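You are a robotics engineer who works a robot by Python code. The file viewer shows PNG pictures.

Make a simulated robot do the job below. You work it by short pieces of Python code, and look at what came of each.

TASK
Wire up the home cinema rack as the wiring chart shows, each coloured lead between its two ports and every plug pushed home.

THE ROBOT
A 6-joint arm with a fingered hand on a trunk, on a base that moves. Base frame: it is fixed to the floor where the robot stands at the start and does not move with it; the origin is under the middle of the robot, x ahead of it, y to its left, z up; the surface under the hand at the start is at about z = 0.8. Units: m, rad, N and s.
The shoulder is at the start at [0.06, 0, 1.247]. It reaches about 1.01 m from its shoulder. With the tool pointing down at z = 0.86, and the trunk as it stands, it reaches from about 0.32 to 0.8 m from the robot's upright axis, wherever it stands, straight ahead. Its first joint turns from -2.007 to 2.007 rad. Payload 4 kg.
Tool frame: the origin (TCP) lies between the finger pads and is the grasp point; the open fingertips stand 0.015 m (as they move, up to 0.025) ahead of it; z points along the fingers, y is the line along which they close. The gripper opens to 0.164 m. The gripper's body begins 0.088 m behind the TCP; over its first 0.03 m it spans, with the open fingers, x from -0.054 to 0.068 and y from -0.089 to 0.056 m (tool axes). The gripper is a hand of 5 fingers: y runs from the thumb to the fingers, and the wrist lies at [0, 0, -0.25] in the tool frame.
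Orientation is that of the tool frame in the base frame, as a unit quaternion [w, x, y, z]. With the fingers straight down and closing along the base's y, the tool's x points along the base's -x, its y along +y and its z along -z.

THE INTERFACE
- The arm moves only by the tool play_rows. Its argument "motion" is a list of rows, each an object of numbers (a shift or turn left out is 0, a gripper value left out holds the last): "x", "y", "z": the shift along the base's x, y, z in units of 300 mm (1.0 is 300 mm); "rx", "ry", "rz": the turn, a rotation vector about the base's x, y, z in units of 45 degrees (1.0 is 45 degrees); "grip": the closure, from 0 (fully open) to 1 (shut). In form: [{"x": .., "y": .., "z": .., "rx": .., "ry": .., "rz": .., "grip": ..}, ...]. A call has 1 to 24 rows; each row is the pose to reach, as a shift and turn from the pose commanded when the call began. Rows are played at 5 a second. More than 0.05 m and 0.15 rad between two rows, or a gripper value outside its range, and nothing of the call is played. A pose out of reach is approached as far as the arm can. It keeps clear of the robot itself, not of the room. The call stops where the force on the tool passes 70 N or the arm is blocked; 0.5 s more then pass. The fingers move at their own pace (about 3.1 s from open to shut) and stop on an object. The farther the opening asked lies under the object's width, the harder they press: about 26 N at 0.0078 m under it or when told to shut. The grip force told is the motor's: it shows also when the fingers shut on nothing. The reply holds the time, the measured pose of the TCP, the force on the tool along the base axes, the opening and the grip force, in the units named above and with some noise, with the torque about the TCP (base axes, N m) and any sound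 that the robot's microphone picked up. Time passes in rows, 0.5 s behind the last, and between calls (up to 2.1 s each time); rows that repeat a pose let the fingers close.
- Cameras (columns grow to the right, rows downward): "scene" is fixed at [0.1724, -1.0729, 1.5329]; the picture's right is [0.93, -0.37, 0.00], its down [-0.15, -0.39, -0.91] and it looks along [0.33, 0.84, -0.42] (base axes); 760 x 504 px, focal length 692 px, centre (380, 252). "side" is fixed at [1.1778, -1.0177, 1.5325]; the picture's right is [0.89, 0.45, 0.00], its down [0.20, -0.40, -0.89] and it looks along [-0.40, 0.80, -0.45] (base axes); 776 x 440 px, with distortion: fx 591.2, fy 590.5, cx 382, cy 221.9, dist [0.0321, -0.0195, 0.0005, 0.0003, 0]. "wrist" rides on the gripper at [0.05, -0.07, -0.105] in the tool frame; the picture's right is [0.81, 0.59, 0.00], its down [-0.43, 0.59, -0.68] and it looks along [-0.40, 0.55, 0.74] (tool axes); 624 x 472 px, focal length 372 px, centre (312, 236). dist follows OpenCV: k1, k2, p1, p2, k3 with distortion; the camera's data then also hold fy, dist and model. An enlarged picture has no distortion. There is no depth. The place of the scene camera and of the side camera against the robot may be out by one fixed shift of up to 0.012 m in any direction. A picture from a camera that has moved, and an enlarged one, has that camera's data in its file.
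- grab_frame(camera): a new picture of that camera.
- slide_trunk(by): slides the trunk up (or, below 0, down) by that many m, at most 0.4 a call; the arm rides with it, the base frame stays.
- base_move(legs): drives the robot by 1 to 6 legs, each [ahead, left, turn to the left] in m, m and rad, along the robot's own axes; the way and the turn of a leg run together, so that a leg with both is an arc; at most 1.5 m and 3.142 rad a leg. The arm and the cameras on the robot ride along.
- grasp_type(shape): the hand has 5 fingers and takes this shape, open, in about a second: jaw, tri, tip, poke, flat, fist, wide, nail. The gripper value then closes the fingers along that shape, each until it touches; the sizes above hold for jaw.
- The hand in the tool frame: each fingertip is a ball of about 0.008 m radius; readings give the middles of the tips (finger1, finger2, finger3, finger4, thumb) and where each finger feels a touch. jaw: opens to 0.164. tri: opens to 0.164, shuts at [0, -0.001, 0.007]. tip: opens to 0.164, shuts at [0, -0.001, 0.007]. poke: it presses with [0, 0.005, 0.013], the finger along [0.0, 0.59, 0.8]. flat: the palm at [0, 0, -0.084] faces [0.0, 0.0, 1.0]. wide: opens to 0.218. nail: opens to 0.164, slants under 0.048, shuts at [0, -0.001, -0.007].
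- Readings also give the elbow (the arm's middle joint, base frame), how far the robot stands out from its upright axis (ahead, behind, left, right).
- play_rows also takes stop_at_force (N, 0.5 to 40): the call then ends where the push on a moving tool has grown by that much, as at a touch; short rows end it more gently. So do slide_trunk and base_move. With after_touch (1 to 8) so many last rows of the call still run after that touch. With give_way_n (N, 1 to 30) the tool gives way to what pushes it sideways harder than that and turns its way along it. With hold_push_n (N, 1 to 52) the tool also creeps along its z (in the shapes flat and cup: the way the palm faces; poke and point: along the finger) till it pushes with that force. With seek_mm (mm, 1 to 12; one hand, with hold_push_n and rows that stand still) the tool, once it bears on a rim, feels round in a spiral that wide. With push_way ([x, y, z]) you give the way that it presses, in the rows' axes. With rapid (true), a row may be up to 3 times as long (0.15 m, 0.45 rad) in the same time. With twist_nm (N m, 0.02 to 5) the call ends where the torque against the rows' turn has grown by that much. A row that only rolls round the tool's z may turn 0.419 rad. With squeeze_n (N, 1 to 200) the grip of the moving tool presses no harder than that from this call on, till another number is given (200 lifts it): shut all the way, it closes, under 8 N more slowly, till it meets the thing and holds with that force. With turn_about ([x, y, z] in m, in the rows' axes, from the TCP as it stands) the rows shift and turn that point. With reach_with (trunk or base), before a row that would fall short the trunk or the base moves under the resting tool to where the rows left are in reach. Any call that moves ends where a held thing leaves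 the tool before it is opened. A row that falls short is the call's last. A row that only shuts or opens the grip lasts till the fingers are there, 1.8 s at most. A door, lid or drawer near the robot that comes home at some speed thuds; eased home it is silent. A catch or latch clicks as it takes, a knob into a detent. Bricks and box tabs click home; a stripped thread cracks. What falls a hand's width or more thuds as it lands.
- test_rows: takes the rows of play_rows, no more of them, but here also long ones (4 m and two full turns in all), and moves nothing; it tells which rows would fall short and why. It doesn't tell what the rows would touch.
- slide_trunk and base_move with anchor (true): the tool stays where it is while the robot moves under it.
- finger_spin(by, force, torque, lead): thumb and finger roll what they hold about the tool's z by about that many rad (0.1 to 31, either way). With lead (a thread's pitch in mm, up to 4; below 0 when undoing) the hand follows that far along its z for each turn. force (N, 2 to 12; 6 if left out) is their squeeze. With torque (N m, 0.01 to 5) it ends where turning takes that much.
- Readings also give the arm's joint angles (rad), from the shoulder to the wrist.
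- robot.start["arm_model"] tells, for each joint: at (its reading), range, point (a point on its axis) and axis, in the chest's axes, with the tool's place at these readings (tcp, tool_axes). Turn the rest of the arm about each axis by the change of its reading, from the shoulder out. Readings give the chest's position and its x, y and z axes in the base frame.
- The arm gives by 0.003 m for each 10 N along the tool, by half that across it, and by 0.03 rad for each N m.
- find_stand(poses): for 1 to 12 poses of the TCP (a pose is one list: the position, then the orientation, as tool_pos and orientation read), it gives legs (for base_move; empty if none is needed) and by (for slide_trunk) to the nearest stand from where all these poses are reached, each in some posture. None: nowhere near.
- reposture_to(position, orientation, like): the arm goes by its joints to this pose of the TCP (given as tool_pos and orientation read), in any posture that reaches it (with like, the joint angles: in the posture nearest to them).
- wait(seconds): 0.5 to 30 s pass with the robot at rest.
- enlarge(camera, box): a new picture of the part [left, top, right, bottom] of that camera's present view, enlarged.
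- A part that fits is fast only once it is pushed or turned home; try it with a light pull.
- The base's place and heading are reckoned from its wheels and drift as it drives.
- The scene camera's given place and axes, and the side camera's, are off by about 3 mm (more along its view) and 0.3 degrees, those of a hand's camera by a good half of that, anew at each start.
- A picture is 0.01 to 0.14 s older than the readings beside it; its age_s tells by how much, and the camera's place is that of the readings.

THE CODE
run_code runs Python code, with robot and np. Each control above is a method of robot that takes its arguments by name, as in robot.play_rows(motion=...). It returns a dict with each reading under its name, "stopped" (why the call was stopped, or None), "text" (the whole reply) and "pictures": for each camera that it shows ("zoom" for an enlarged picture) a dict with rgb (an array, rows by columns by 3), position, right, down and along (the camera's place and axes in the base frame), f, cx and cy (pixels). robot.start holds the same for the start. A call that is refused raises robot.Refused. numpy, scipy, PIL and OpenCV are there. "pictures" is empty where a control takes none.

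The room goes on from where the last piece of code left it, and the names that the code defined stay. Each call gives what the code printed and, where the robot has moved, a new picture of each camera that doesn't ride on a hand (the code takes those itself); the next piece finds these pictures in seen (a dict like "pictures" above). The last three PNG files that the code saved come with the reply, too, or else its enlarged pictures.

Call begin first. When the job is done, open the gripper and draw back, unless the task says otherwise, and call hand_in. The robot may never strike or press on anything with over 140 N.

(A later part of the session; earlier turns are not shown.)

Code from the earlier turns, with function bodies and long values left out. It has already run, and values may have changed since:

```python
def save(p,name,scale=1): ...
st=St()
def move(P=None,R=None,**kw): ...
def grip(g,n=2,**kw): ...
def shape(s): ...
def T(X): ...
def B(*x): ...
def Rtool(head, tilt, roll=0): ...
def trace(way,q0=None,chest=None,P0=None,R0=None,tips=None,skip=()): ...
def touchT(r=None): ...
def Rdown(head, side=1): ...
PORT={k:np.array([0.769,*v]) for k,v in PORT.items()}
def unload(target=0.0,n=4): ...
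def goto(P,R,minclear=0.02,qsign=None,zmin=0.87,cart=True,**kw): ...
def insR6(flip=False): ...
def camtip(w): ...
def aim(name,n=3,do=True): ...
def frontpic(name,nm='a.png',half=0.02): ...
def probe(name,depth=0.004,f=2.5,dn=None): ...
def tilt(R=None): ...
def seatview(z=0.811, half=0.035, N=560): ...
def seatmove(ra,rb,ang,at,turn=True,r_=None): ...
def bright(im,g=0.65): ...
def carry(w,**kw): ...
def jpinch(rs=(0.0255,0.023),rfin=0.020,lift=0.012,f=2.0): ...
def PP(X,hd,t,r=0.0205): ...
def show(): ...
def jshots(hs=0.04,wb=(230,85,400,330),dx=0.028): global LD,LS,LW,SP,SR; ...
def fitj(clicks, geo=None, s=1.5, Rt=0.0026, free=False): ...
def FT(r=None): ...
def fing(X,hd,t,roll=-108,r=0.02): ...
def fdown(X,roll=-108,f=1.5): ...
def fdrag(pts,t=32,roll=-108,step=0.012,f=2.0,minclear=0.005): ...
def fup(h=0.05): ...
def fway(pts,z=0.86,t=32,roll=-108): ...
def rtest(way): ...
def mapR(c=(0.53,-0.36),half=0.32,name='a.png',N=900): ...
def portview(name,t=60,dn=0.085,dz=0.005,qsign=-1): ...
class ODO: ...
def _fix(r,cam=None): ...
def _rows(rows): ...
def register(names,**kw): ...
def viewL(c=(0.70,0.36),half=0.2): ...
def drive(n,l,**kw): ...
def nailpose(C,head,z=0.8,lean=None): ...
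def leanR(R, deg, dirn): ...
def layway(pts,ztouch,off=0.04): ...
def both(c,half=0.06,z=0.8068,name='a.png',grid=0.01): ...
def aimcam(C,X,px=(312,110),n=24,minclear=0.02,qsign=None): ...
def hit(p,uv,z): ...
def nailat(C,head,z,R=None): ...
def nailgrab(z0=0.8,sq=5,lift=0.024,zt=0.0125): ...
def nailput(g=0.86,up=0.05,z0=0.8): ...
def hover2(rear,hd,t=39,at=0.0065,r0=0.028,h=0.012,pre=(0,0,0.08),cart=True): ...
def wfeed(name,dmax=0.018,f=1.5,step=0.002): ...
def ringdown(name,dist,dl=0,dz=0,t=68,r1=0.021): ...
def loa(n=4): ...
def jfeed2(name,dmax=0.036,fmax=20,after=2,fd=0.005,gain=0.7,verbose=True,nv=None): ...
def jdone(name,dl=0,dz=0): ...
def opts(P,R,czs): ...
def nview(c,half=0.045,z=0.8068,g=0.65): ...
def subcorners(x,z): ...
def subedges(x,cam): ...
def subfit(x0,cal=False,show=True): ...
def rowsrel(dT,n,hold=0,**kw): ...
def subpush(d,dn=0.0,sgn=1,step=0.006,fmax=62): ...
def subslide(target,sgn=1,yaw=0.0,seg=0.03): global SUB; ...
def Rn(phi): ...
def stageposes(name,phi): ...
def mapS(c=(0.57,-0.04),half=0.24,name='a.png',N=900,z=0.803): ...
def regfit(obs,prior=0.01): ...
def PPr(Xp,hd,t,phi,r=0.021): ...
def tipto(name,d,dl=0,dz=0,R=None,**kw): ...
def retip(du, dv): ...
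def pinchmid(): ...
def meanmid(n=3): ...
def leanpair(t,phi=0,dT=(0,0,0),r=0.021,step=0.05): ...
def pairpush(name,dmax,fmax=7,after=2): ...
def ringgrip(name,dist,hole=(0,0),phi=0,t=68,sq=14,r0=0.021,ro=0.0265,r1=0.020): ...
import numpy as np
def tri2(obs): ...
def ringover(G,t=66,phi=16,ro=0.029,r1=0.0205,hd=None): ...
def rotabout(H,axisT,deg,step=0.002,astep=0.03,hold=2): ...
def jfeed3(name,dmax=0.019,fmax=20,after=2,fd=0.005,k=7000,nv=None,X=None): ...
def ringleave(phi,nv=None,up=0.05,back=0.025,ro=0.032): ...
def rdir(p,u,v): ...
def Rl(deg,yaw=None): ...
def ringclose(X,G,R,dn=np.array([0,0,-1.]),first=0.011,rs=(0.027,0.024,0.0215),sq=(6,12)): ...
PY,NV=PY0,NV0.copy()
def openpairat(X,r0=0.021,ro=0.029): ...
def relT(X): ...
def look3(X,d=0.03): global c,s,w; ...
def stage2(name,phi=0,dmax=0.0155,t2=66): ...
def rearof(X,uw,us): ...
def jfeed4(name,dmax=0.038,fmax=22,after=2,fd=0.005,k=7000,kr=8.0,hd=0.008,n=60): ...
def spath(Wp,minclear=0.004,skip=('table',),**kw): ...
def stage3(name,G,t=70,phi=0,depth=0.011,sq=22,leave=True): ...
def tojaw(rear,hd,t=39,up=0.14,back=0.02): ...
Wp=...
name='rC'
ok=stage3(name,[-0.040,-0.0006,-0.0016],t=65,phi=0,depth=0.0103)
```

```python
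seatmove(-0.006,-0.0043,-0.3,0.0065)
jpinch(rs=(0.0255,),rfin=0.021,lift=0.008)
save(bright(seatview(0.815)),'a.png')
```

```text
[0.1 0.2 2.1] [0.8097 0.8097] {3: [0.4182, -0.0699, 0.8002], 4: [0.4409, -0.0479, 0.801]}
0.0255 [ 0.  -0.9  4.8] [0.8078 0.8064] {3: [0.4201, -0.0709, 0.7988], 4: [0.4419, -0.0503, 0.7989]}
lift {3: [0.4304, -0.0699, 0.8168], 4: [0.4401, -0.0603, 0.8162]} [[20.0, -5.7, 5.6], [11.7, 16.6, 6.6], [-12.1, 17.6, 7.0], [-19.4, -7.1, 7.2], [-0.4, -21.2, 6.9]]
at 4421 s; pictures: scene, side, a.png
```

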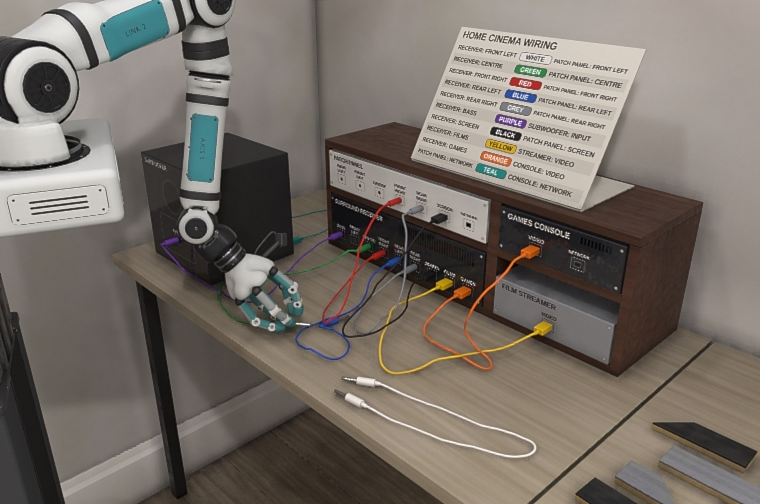

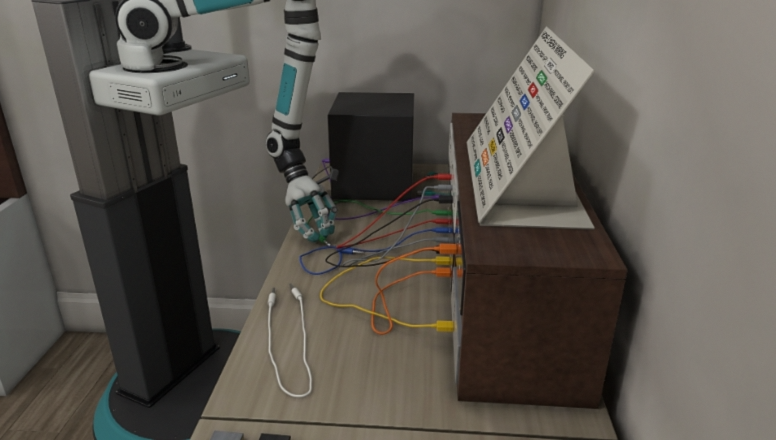

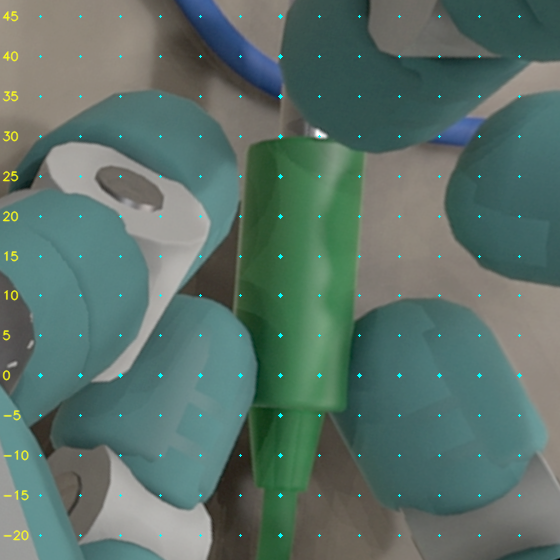

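```python
carry([PP((0.435,-0.065,0.86),-46,39,0.021),PP((0.42,-0.12,0.93),-46,39,0.021),PP((0.41,-0.22,0.97),-50,39,0.021)])
print(touchT(),FT())
```

```text
{3: [0.4027, -0.2232, 0.9689], 4: [0.4139, -0.2135, 0.9669]} [-0.4361  0.0684 -0.17  ]
at 4427 s; pictures: scene, side
```

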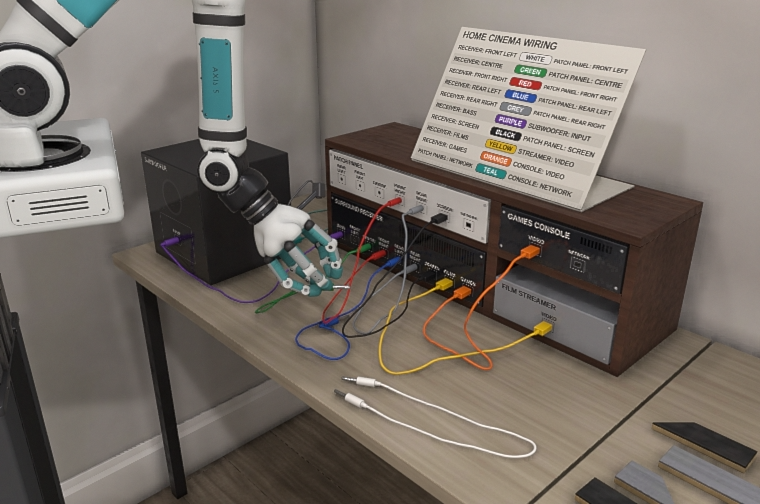

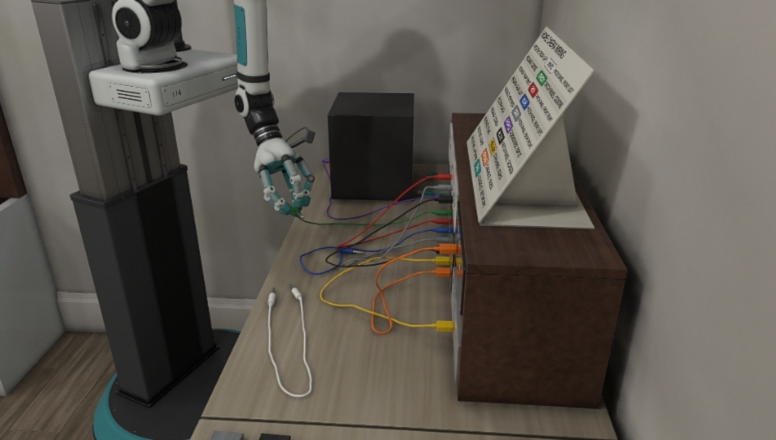

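```python
name='pC'; X=PORT[name]
carry([PP((0.41,-0.26,0.97),-50,39,0.021),PP((0.47,-0.15,1.0),-35,39,0.021),PP((0.53,-0.04,1.02),-15,39,0.021),PP((0.60,0.0,1.01),0,39,0.021),PP(X+[-0.082,0,0.003],0,39,0.021)])
print(touchT(),FT()); jshots(hs=0.045)
```

```text
{3: [0.6845, -0.0002, 0.9905], 4: [0.6853, 0.0132, 0.9906]} [ 0.4268  0.4423 -0.8   ]
at 4438 s; pictures: scene, side, a.png
```

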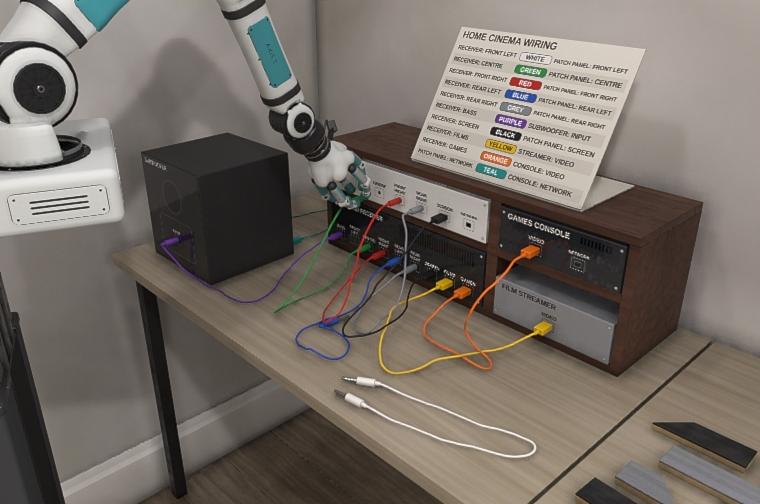

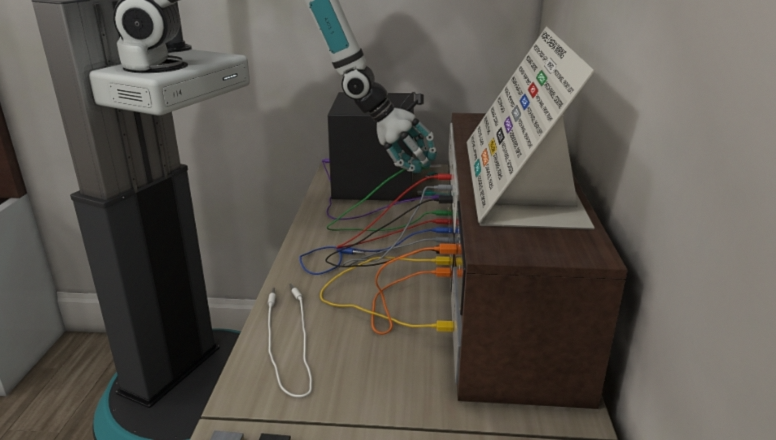

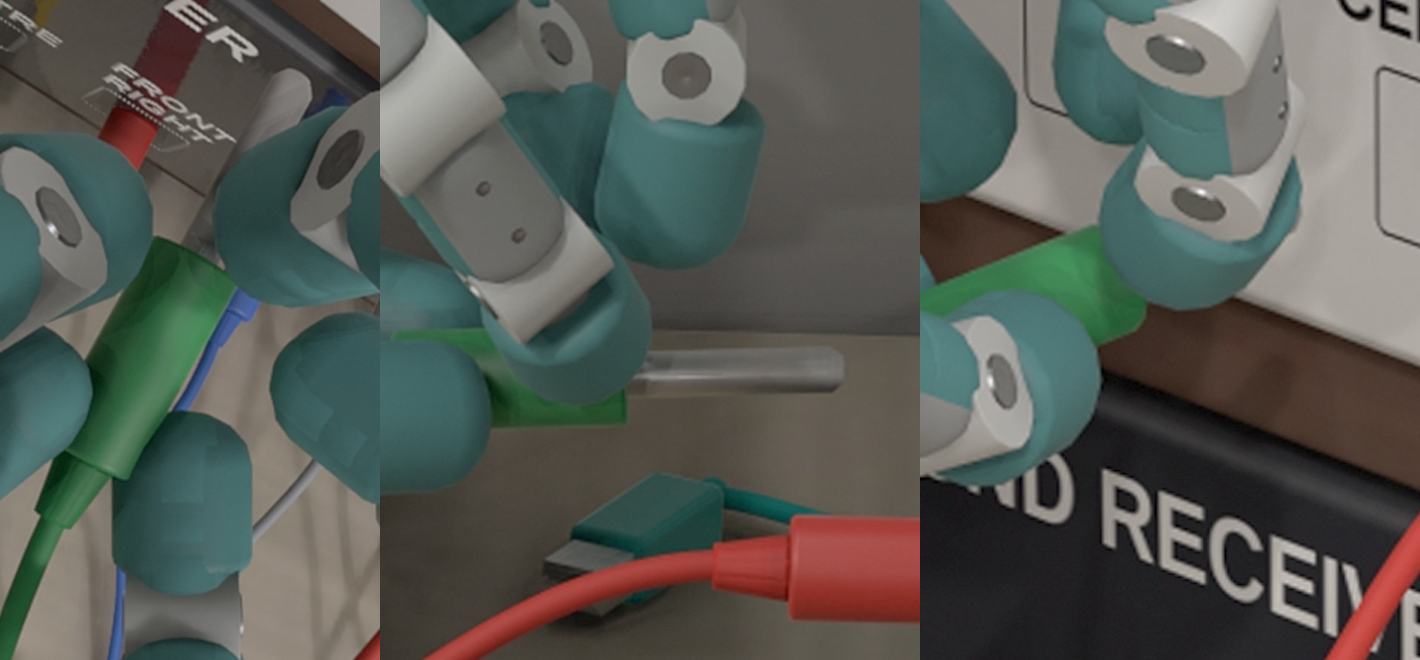

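```python
fitj({'w':{'T':(293,74),'f':(196,263),'r':(93,461),'e':(55,520)},'d':{'T':(843,369),'a':(660,374),'a2':(500,379)},'s':{'a':(1117,276)}})
Rins=Rl(-2)@insR6(); print(tilt(Rins)); tipto(name,0.008,R=Rins); m=aim(name,n=2,do=False); frontpic(name)
```

```text
tip T [0.7416 0.0085 0.9914] tool [ 0.0231 -0.0118  0.0437] d [ 0.7691 -0.2626  0.5827] yaw,pitch [0.7 3.4] sd [0.34 0.21 0.61] [0.4 0.3]
geo [30.  31.5 11. ] camshift [ 1.3 -0.1 -0.  -0. ] res 2.4 0.75 ins tilt 35.7
tips behind pin tip [26.2 37.8 57.8 56.2 37. ]
37.66637345229743
tip [-6.5  1.3 -2.2] [0.1 0.1 0.1] [3, 4] 
aim dn,dl,dz [[6.6, 0.7, -0.7], [6.6, 0.7, -0.7]] score 0.65 size [27.8  21.69]
at 4441 s; pictures: scene, side, a.png
```

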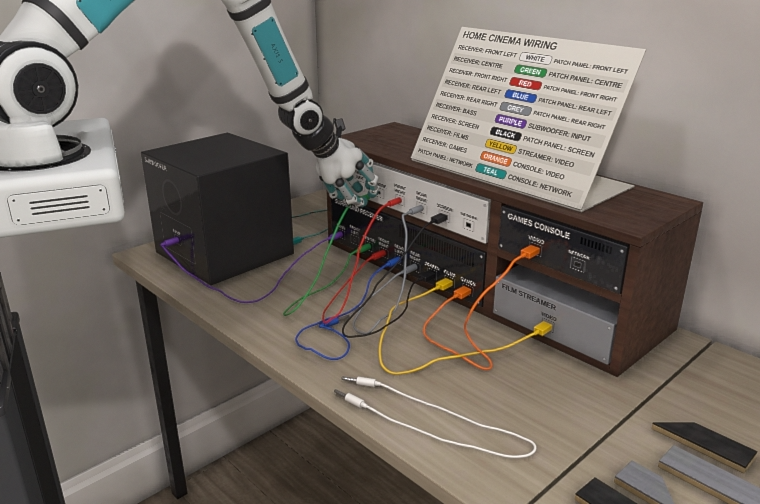

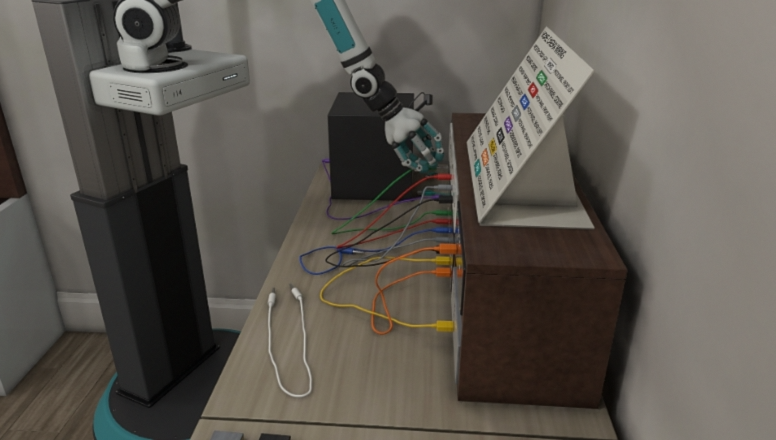

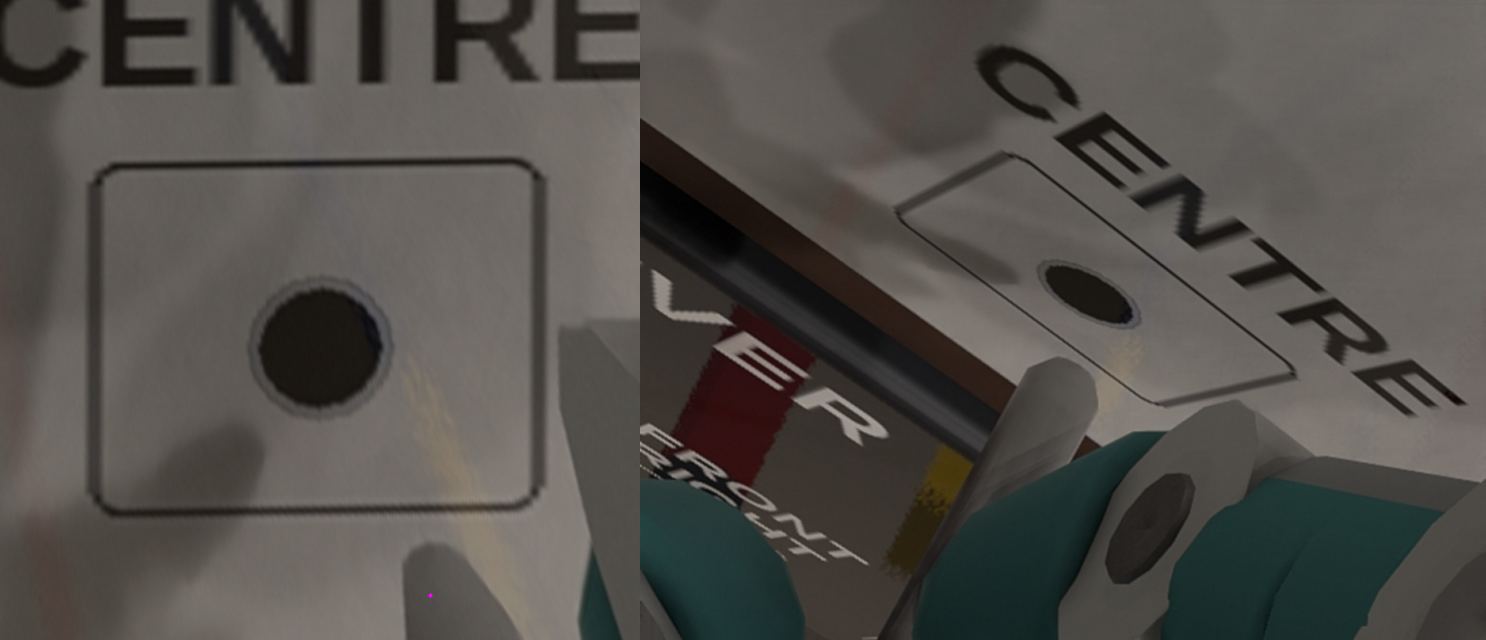

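```python
def holeoff(px,py):
    Xf,half,k,w_=st.fp; hl=Xf[1]+half-px/k; hz=Xf[2]+half-py/k; t=camtip(w_); dn=Xf[0]-t[0]
    o=np.array([hl-t[1]-dn*np.tan(np.radians(PY)),hz-t[2]]); print('hole off',(o*1000).round(1),'dn',round(dn*1000,1)); return o
o=holeoff(320,345)
move(st.P+B(0,(o[0]+m[1])/2,(o[1]+m[2])/2),hold=2,quiet=True)
ok=probe(name,0.005,f=1.3)
if ok: wfeed(name,0.011)
frontpic(name)
```

```text
hole off [ 0.4 -1.2] dn 6.6
-3.0 [-0.1 -0.4 -0.3] [] | -2.0 [ 0.4  0.1 -0.2] [] | -1.0 [-0.  -0.  -0.3] [] | -0.0 [-0.   0.2 -0.3] [] | 1.0 [-0.1 -0.1 -0.2] [] | 2.0 [-0.2  0.2 -0.4] [] | 3.0 [-0.2 -0.1 -0.3] [] | 4.0 [-0.4 -0.1 -0.4] [] | 5.0 [ 0.1  0.3 -0. ] [] | free
7.5 [0.0, 0.2, -0.1] [3, 4] | 8.0 [-1.0, 0.1, 0.5] [3, 4] | 8.0 [-1.7, -0.1, 0.4] [3, 4]
at 4452 s; pictures: scene, side, a.png
```

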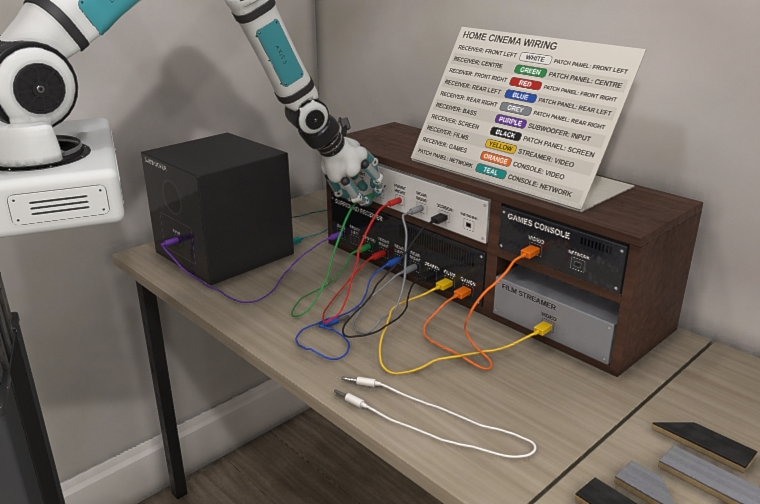

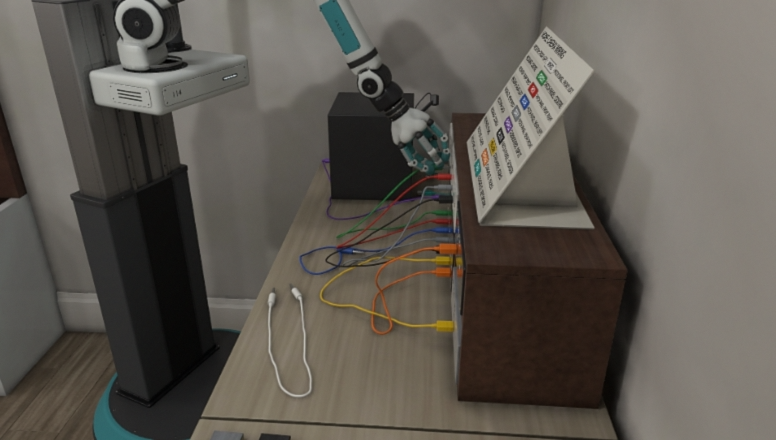

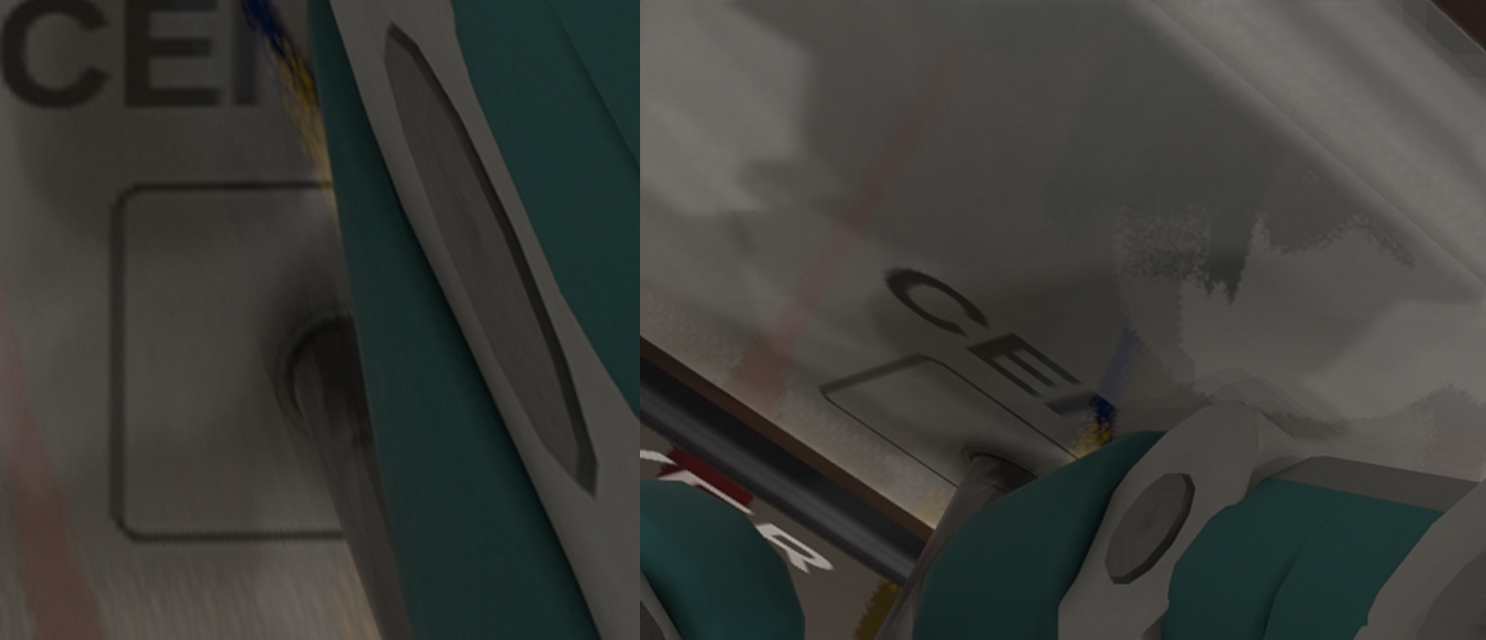

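```python
leanpair(46,0); leanpair(56,0); print(relT(X))
pairpush(name,0.0155,fmax=5); print(relT(X)); print(unload(-1.0).round(1))
leanpair(70,0); print(relT(X)); st.pc=np.mean([touchT()[k] for k in (3,4)],0)-X
look3(X)
```

```text
0.69 {'rack': (0.007, 'knuckle')}
46 [-2.8 -0.4 -0.1] {3: [0.7179, -0.0024, 0.9922], 4: [0.7175, 0.0117, 0.992]} None
0.63 {'rack': (0.015, 'tip')}
56 [-1.3 -0.2  0.2] {3: [0.7178, -0.0033, 0.9911], 4: [0.7194, 0.01, 0.9906]} None
{3: [-49.3, -7.7, 0.6], 4: [-47.7, 5.6, 0.1]}
8.6 [-2.3, -0.2, -0.3] [3, 4] | 9.0 [-4.3, -0.2, 0.6] [3, 4] | 9.6 [-4.7, -0.9, -0.1] [3, 4] | 10.0 [-5.8, -0.7, 1.6] [3, 4]
{3: [-46.2, -7.0, -1.0], 4: [-46.2, 7.2, -1.1]}
[-1.6 -0.5  0.1]
0.36 {'rack': (0.019, 'tip')}
70 [-0.1  0.   0.3] {3: [0.7205, -0.0026, 0.9914], 4: [0.7197, 0.0105, 0.9908]} None
{3: [-46.6, -7.0, 0.9], 4: [-47.4, 6.1, 0.3]}
at 4461 s; pictures: scene, side, a.png, b.png
```

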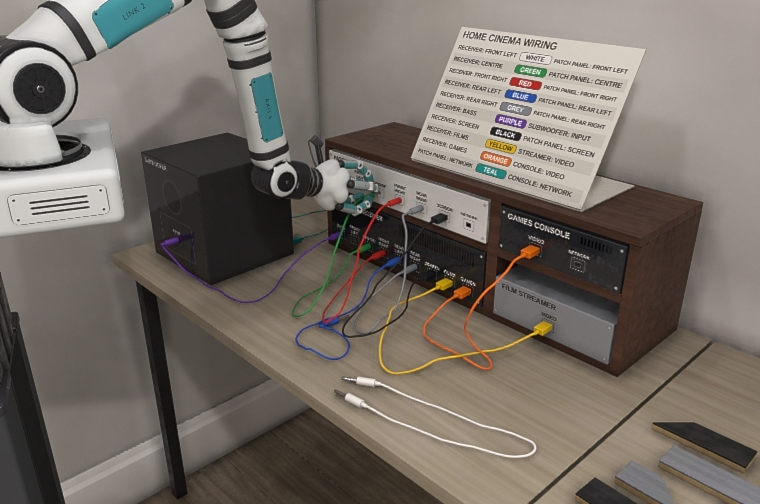

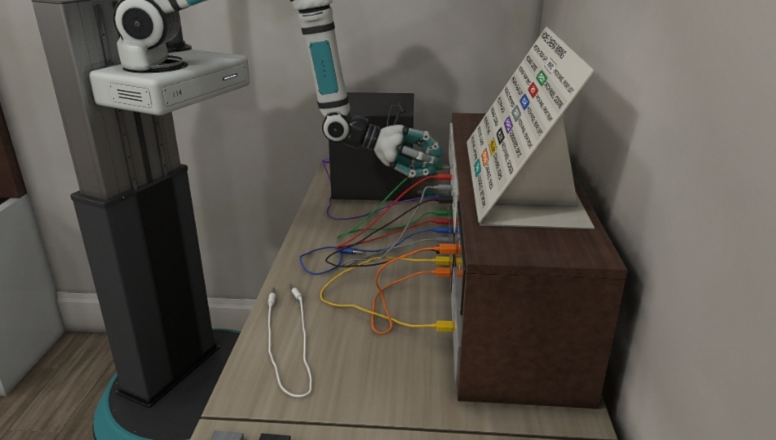

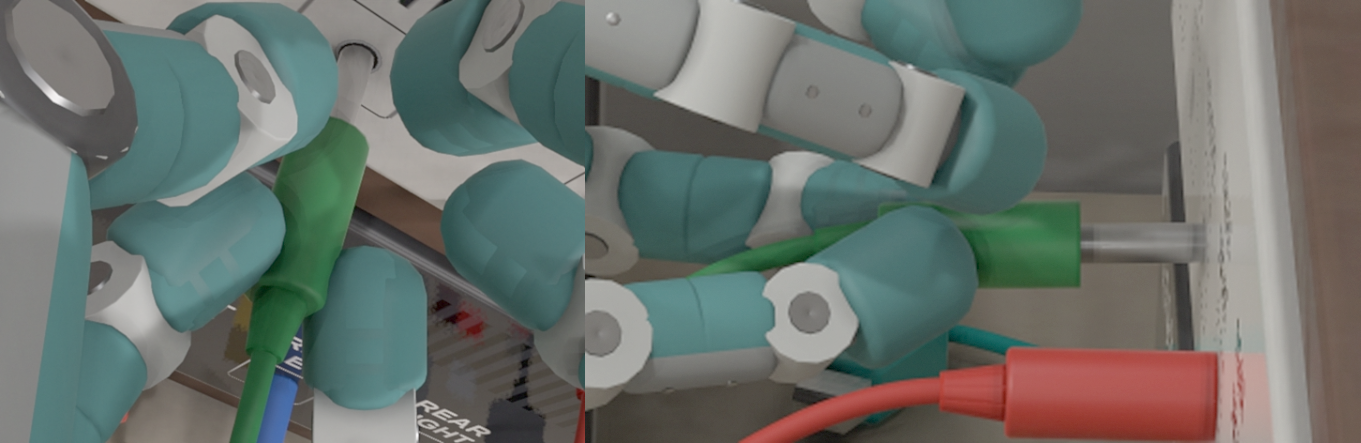

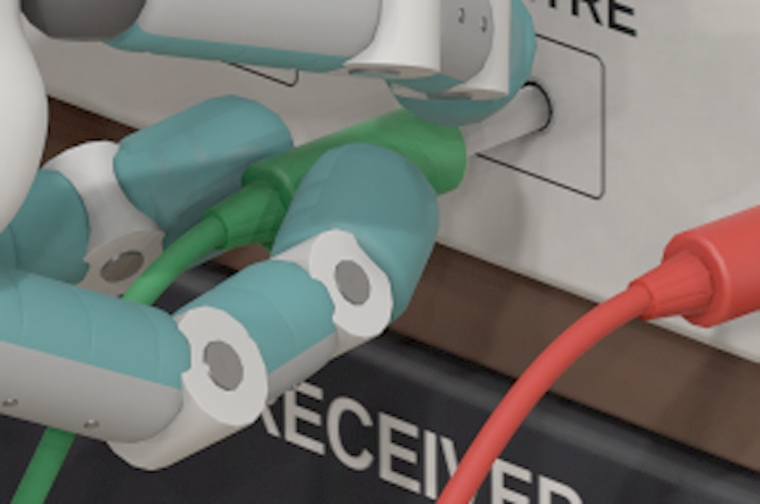

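```python
openpairat(X); look3(X); print(st.pc*1000)
```

```text
[ 0.3 -0.4  0.8] [3, 4] |  [ 0.1 -0.4  0. ] [3, 4] |  [0.2 0.8 0.5] [] | [[-29.8, -0.6, 51.6], [-35.3, -27.2, 32.5], [-46.5, -17.2, 1.9], [-46.4, 16.5, 0.8], [-35.9, 26.5, 32.0]]
[-47.007   -0.4403   0.6494]
at 4464 s; pictures: scene, side, a.png, b.png
```

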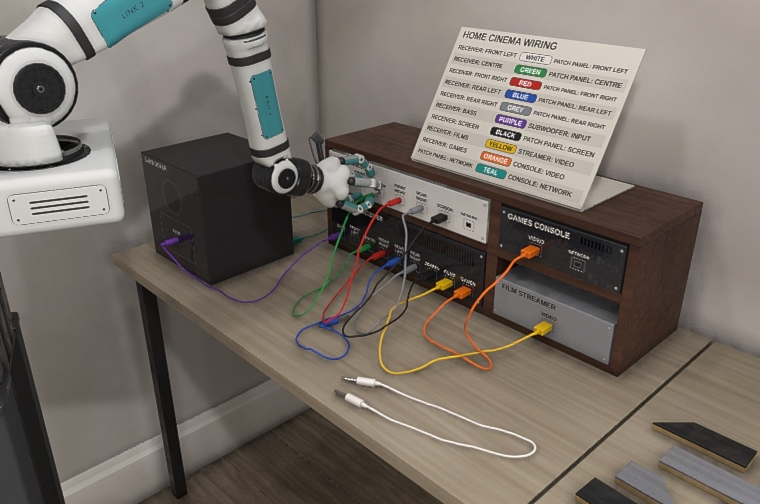

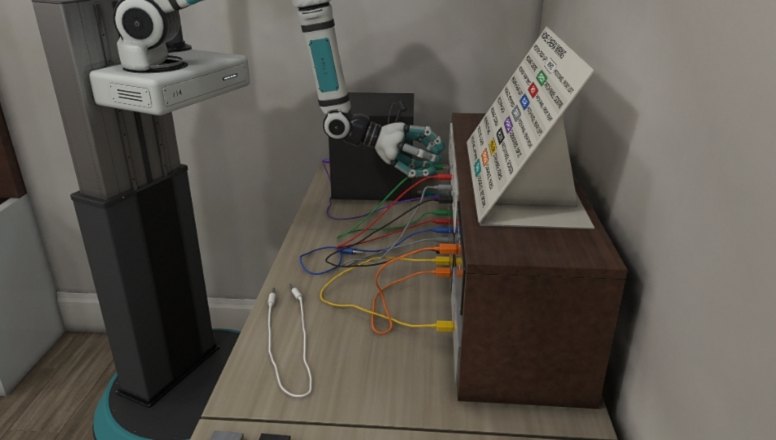

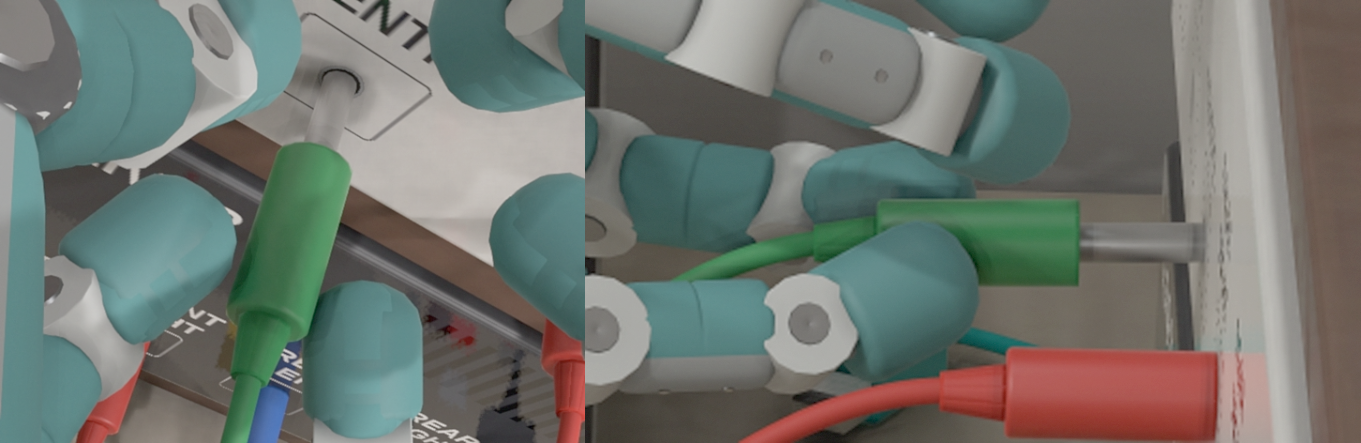

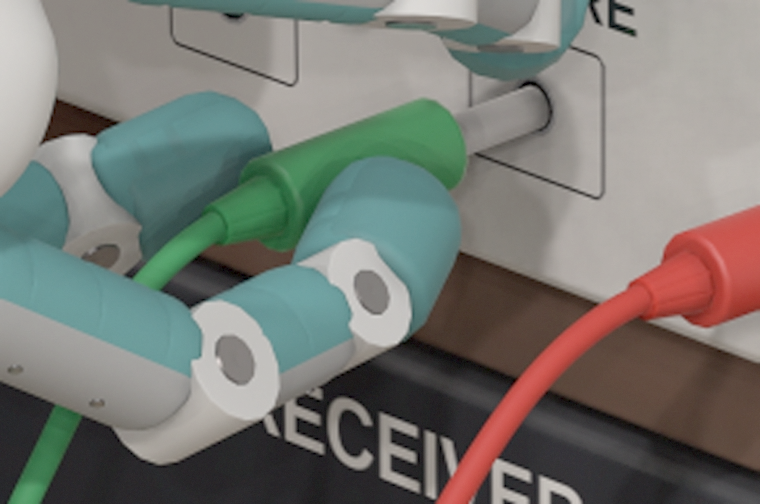

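```python
Xr=rearof(X,(268,320),(878,241)); Xf_=rearof(X,(315,164),(1080,243))
G=(0.65*Xr+0.35*Xf_); print(G*1000)
ok=stage3(name,[-0.040,G[1],G[2]],t=75,phi=0,depth=0.0105); print(ok)
```

```text
rear [-51.8   0.3  -1.7]
rear [-19.7   0.4  -1.2]
[-40.587    0.3352  -1.5319]
0.22 {'pl_pFR': (0.013, 'knuckle')}
[-0.3 -0.4 -1. ] []
[ 0.  -0.3  0.2] [] [[-45.2, -15.2, -13.7], [-45.8, 15.9, -13.8]]
[-0.  -0.4  0.2] [] [[-43.9, -13.8, -18.9], [-43.6, 13.9, -17.9]]
[-0.1 -0.4 -0. ] [] [[-43.6, -10.5, -20.0], [-42.5, 15.3, -19.0]]
off [ 0.1 -2.2  0.3]
0.0056 6.4 [-0.2 -0.4  0.6] {1: [-35.2, 1.6, 7.1], 2: [-38.0, -8.0, 2.6], 3: [-42.8, -2.7, -6.8], 4: [-40.4, 3.5, -5.3], 5: [-38.4, 6.2, 0.6]}
0.0063 12.0 [ 0.3 -0.3  0.9] {1: [-36.5, 1.6, 7.2], 2: [-38.6, -8.2, 1.3], 3: [-42.6, -3.6, -7.1], 4: [-41.6, 3.8, -5.8], 5: [-38.9, 6.4, 0.6]}
10.9 [0.3, -0.7, 3.5] [0.05, 0.02] | 10.9 [-0.1, -0.7, 3.0] [-0.03, 0.05] | 10.9 [-1.0, -0.4, 2.8] [-0.01, -0.04] | 10.3 [-0.4, -0.5, 1.4] [-0.01, 0.02] | 12.0 [-0.9, -1.0, 1.6] [-0.0, -0.01] | 13.6 [-2.0, -0.6, 1.5] [-0.02, 0.04] | 13.8 [-2.8, -0.8, 1.9] [0.03, 0.02] | 13.9 [-3.4, -0.5, 2.2] [0.03, -0.03] | 14.4 [-4.4, -0.5, 1.1] [-0.08, 0.02] | 16.7 [-2.9, -0.1, 0.8] [-0.02, -0.01] | 16.1 [-2.9, -0.4, 0.6] [0.0, -0.02] | 18.2 [-3.3, -0.1, 1.2] [-0.0, 0.02] | 19.7 [-3.6, -0.1, 0.8] [-0.01, -0.01] | 20.0 [-3.8, -0.2, 0.9] [-0.07, 0.02] | 20.7 [-5.2, -1.2, 1.0] [-0.03, 0.04] | 21.1 [-7.1, -0.4, 1.6] [-0.05, -0.01] | 21.7 [-7.5, -0.8, 1.8] [-0.03, 0.01] | 21.4 [-9.0, -1.0, 1.6] [-0.06, -0.0] | 21.8 [-9.8, -0.7, 1.0] [-0.04, -0.0] | 21.6 [-10.6, -1.0, 1.2] [-0.05, 0.01] | 24.4 [-9.8, -0.8, 0.8] [-0.1, -0.01] | 25.6 [-9.0, -0.8, 1.4] [0.03, 0.03] | 25.7 [-9.2, -0.6, 0.7] [0.02, -0.02] | 26.0 [-9.3, -0.8, 0.3] [-0.01, 0.01] | 28.2 [-9.2, -1.3, 0.2] [-0.04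, 0.0] | 29.0 [-9.1, -1.4, 0.7] [-0.02, -0.0] | 29.1 [-8.6, -1.4, 0.7] [0.02, -0.01] | 30.6 [-9.0, -1.4, 0.0] [-0.02, 0.01] | 32.0 [-9.8, -2.1, 1.7] [-0.04, 0.03]['heard: snap'] | 32.1 [-9.3, -1.7, 0.9] [-0.05, -0.0] | 32.2 [-11.8, -1.9, 0.9] [-0.01, 0.02] snap tilt 77.2
{1: [-14.3, 1.4, 5.6], 2: [-16.6, -6.8, 2.2], 3: [-19.2, -2.1, -7.7], 4: [-19.5, 4.2, -5.3], 5: [-17.4, 6.4, -0.5]}
unloaded [-2.  -0.1 -2.2]
[-1.1 -0.7 -0.8] [2]
[ 0.3 -0.5  0.2] []
[-0.2  0.2  0.2] []
[-0.   0.  -0.1] []
[-0.2  0.3  0. ] []
[-0.6  0.1 -0.4] []
True
at 4511 s; pictures: scene, side, b.png
```

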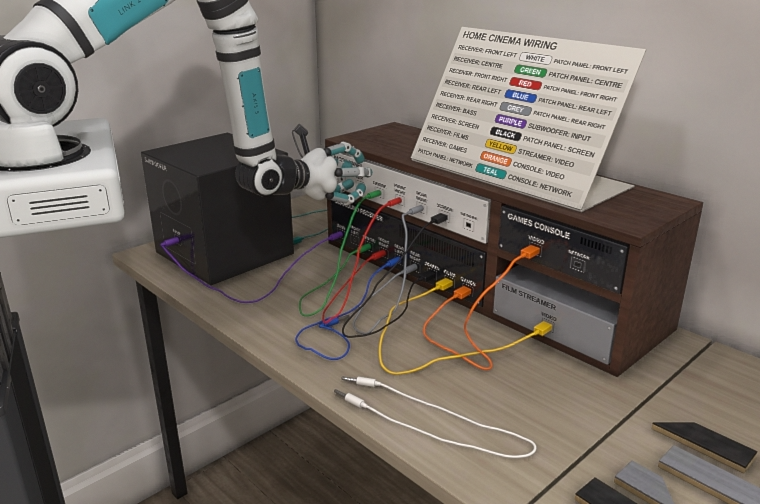

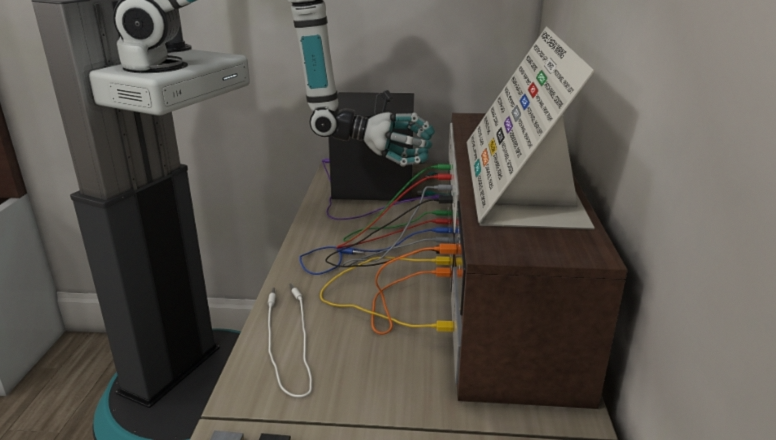

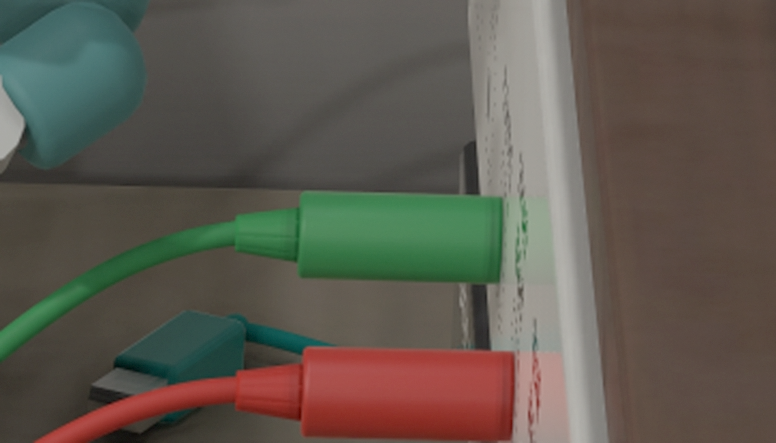

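```python
spath([(st.P-NV*0.03+[0,0,0.02],st.R),(B(0.60,0.03,1.12),Rtool(0,50,-72))],step=0.015)
S=robot.grab_frame(camera='scene')['pictures']['scene']
mapS((0.55,-0.45),0.25,'a.png'); mapS((0.55,0.0),0.25,'b.png')
both((0.41,-0.33),0.08,name='c.png')
```

```text
[ 0.1 -1.   0. ] []  | [0.1 0.5 0.2] []  |
at 4515 s; pictures: scene, side, a.png, b.png, c.png
```

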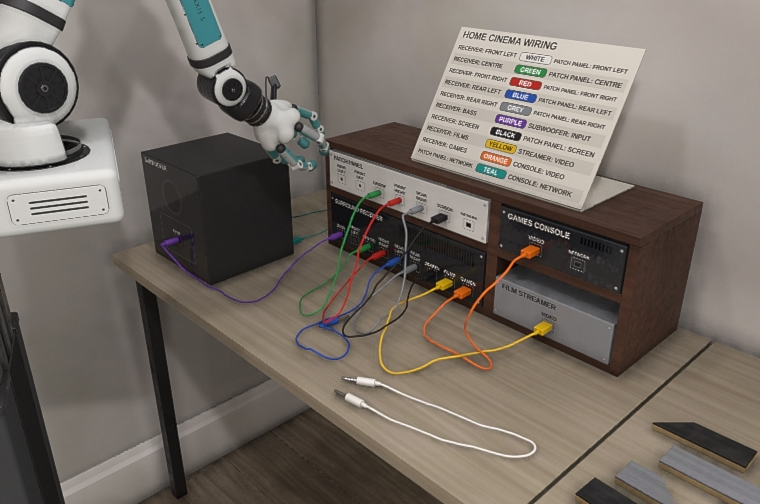

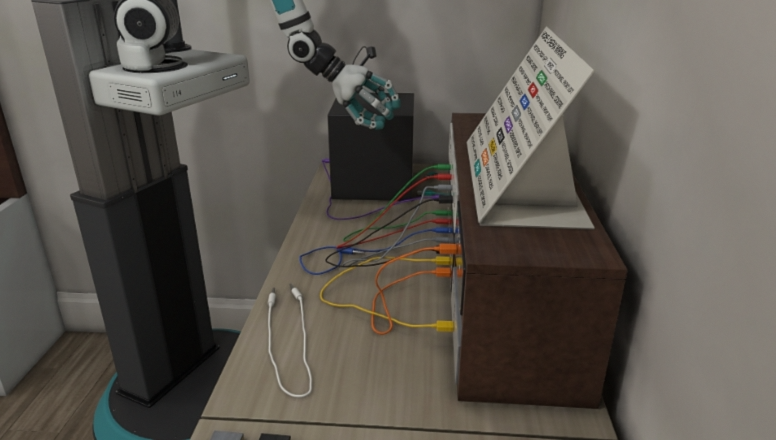

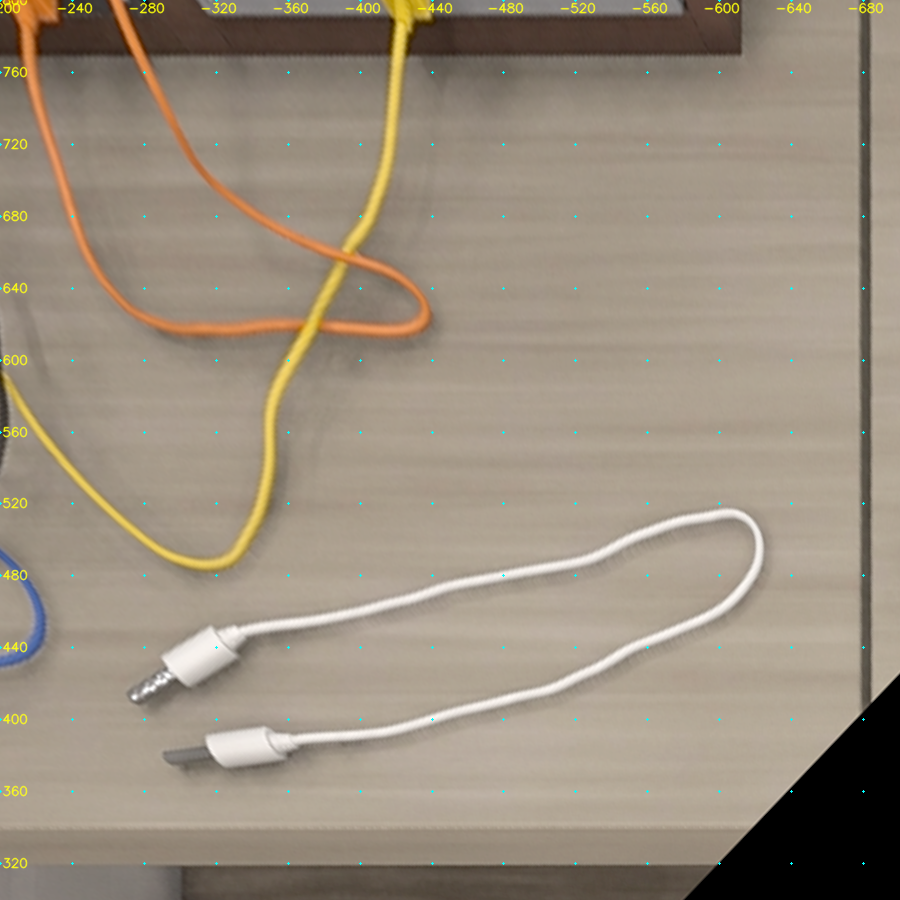

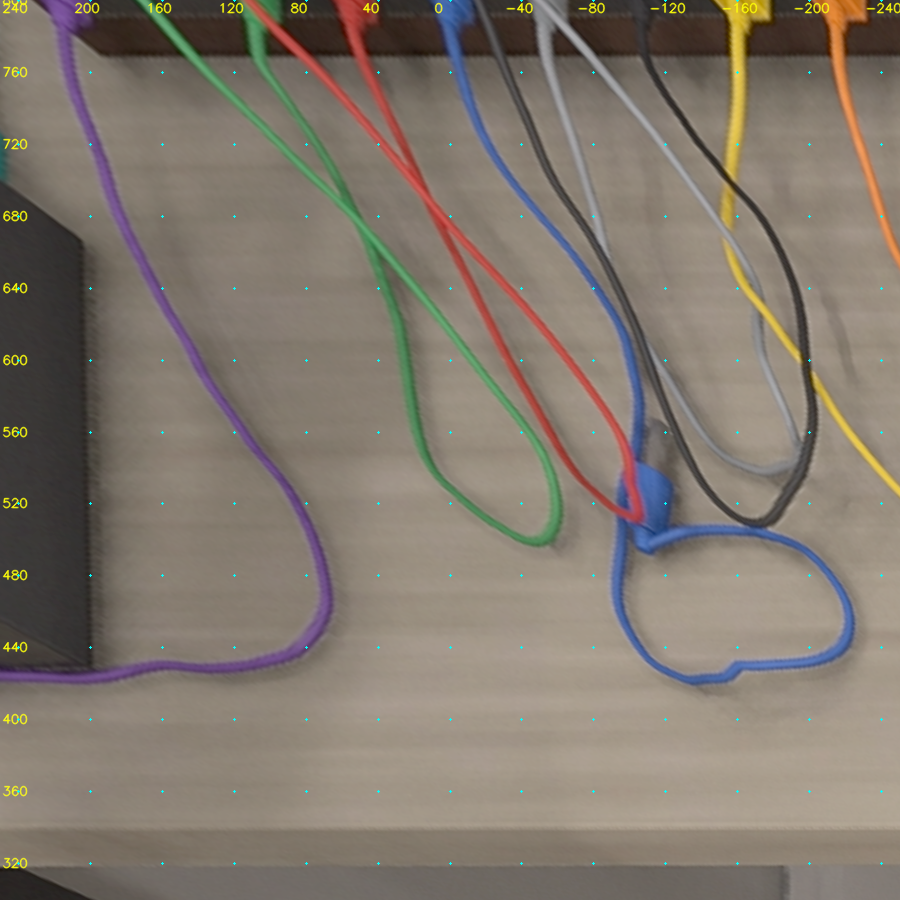

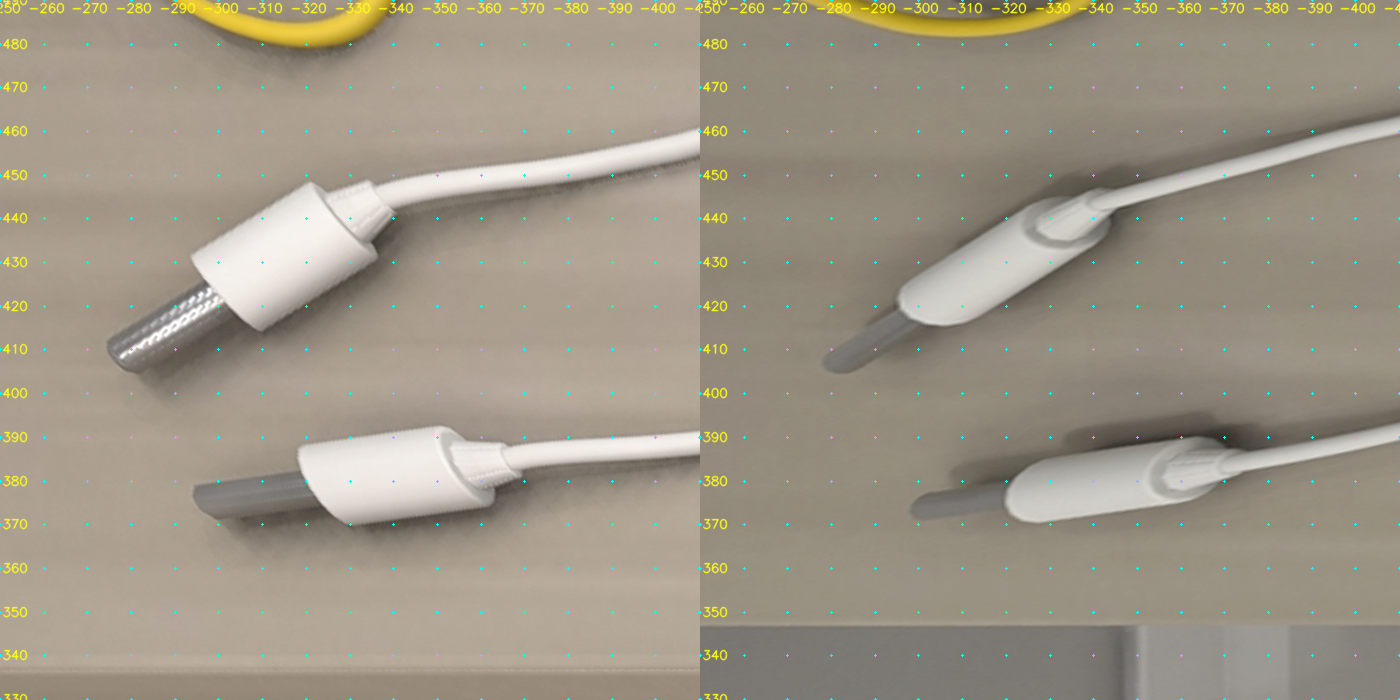

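```python
shape('nail'); grip(0.87,2,squeeze_n=200)
C=(0.431,-0.316); hd=122
goto(B(C[0]+0.02,C[1],1.0),Rdown(hd),qsign=1,cart=False,zmin=0.97)
print(st.r['joint angles'])
Wp=[(B(C[0],C[1],0.86),Rdown(hd)),(B(0.43,-0.30,0.90),Rdown(110)),(B(0.41,-0.15,0.95),leanR(Rdown(90),12,180)),(B(0.40,0.0,1.02),leanR(Rdown(90),14,180)),(B(0.39,0.10,1.11),leanR(Rdown(90),14,180)),(B(0.39,0.40,1.12),leanR(Rdown(90),10,200)),(B(0.39,0.14,1.11),leanR(Rdown(45),14,180)),(B(0.41,0.08,1.0),leanR(Rdown(10),14,180)),(B(0.48,0.075,0.92),Rdown(0)),(B(0.59,0.07,0.85),Rdown(0))]
for i in range(1,len(Wp)+1):
    tr=trace(Wp[:i],skip=('table',)); print(i,tr['margin'],{k:v for k,v in tr['clear'].items() if v[0]<0.04},np.round(tr.get('q',0),2))
```

```text
> ["out of reach, approached as far as the arm can: row 14 (row 14: the arm can't take that pose from this posture; short by 0.007 m and 0.052 rad)"]
  OFF [-0.0005  0.0362  0.0094] 0.22303089775669366
Traceback (most recent call last):
  File "code522", line 3, in <module>
    goto(B(C[0]+0.02,C[1],1.0),Rdown(hd),qsign=1,cart=False,zmin=0.97)
    ~~~~^^^^^^^^^^^^^^^^^^^^^^^^^^^^^^^^^^^^^^^^^^^^^^^^^^^^^^^^^^^^^^
Exception: stopped off
at 4523 s; pictures: scene, side
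```

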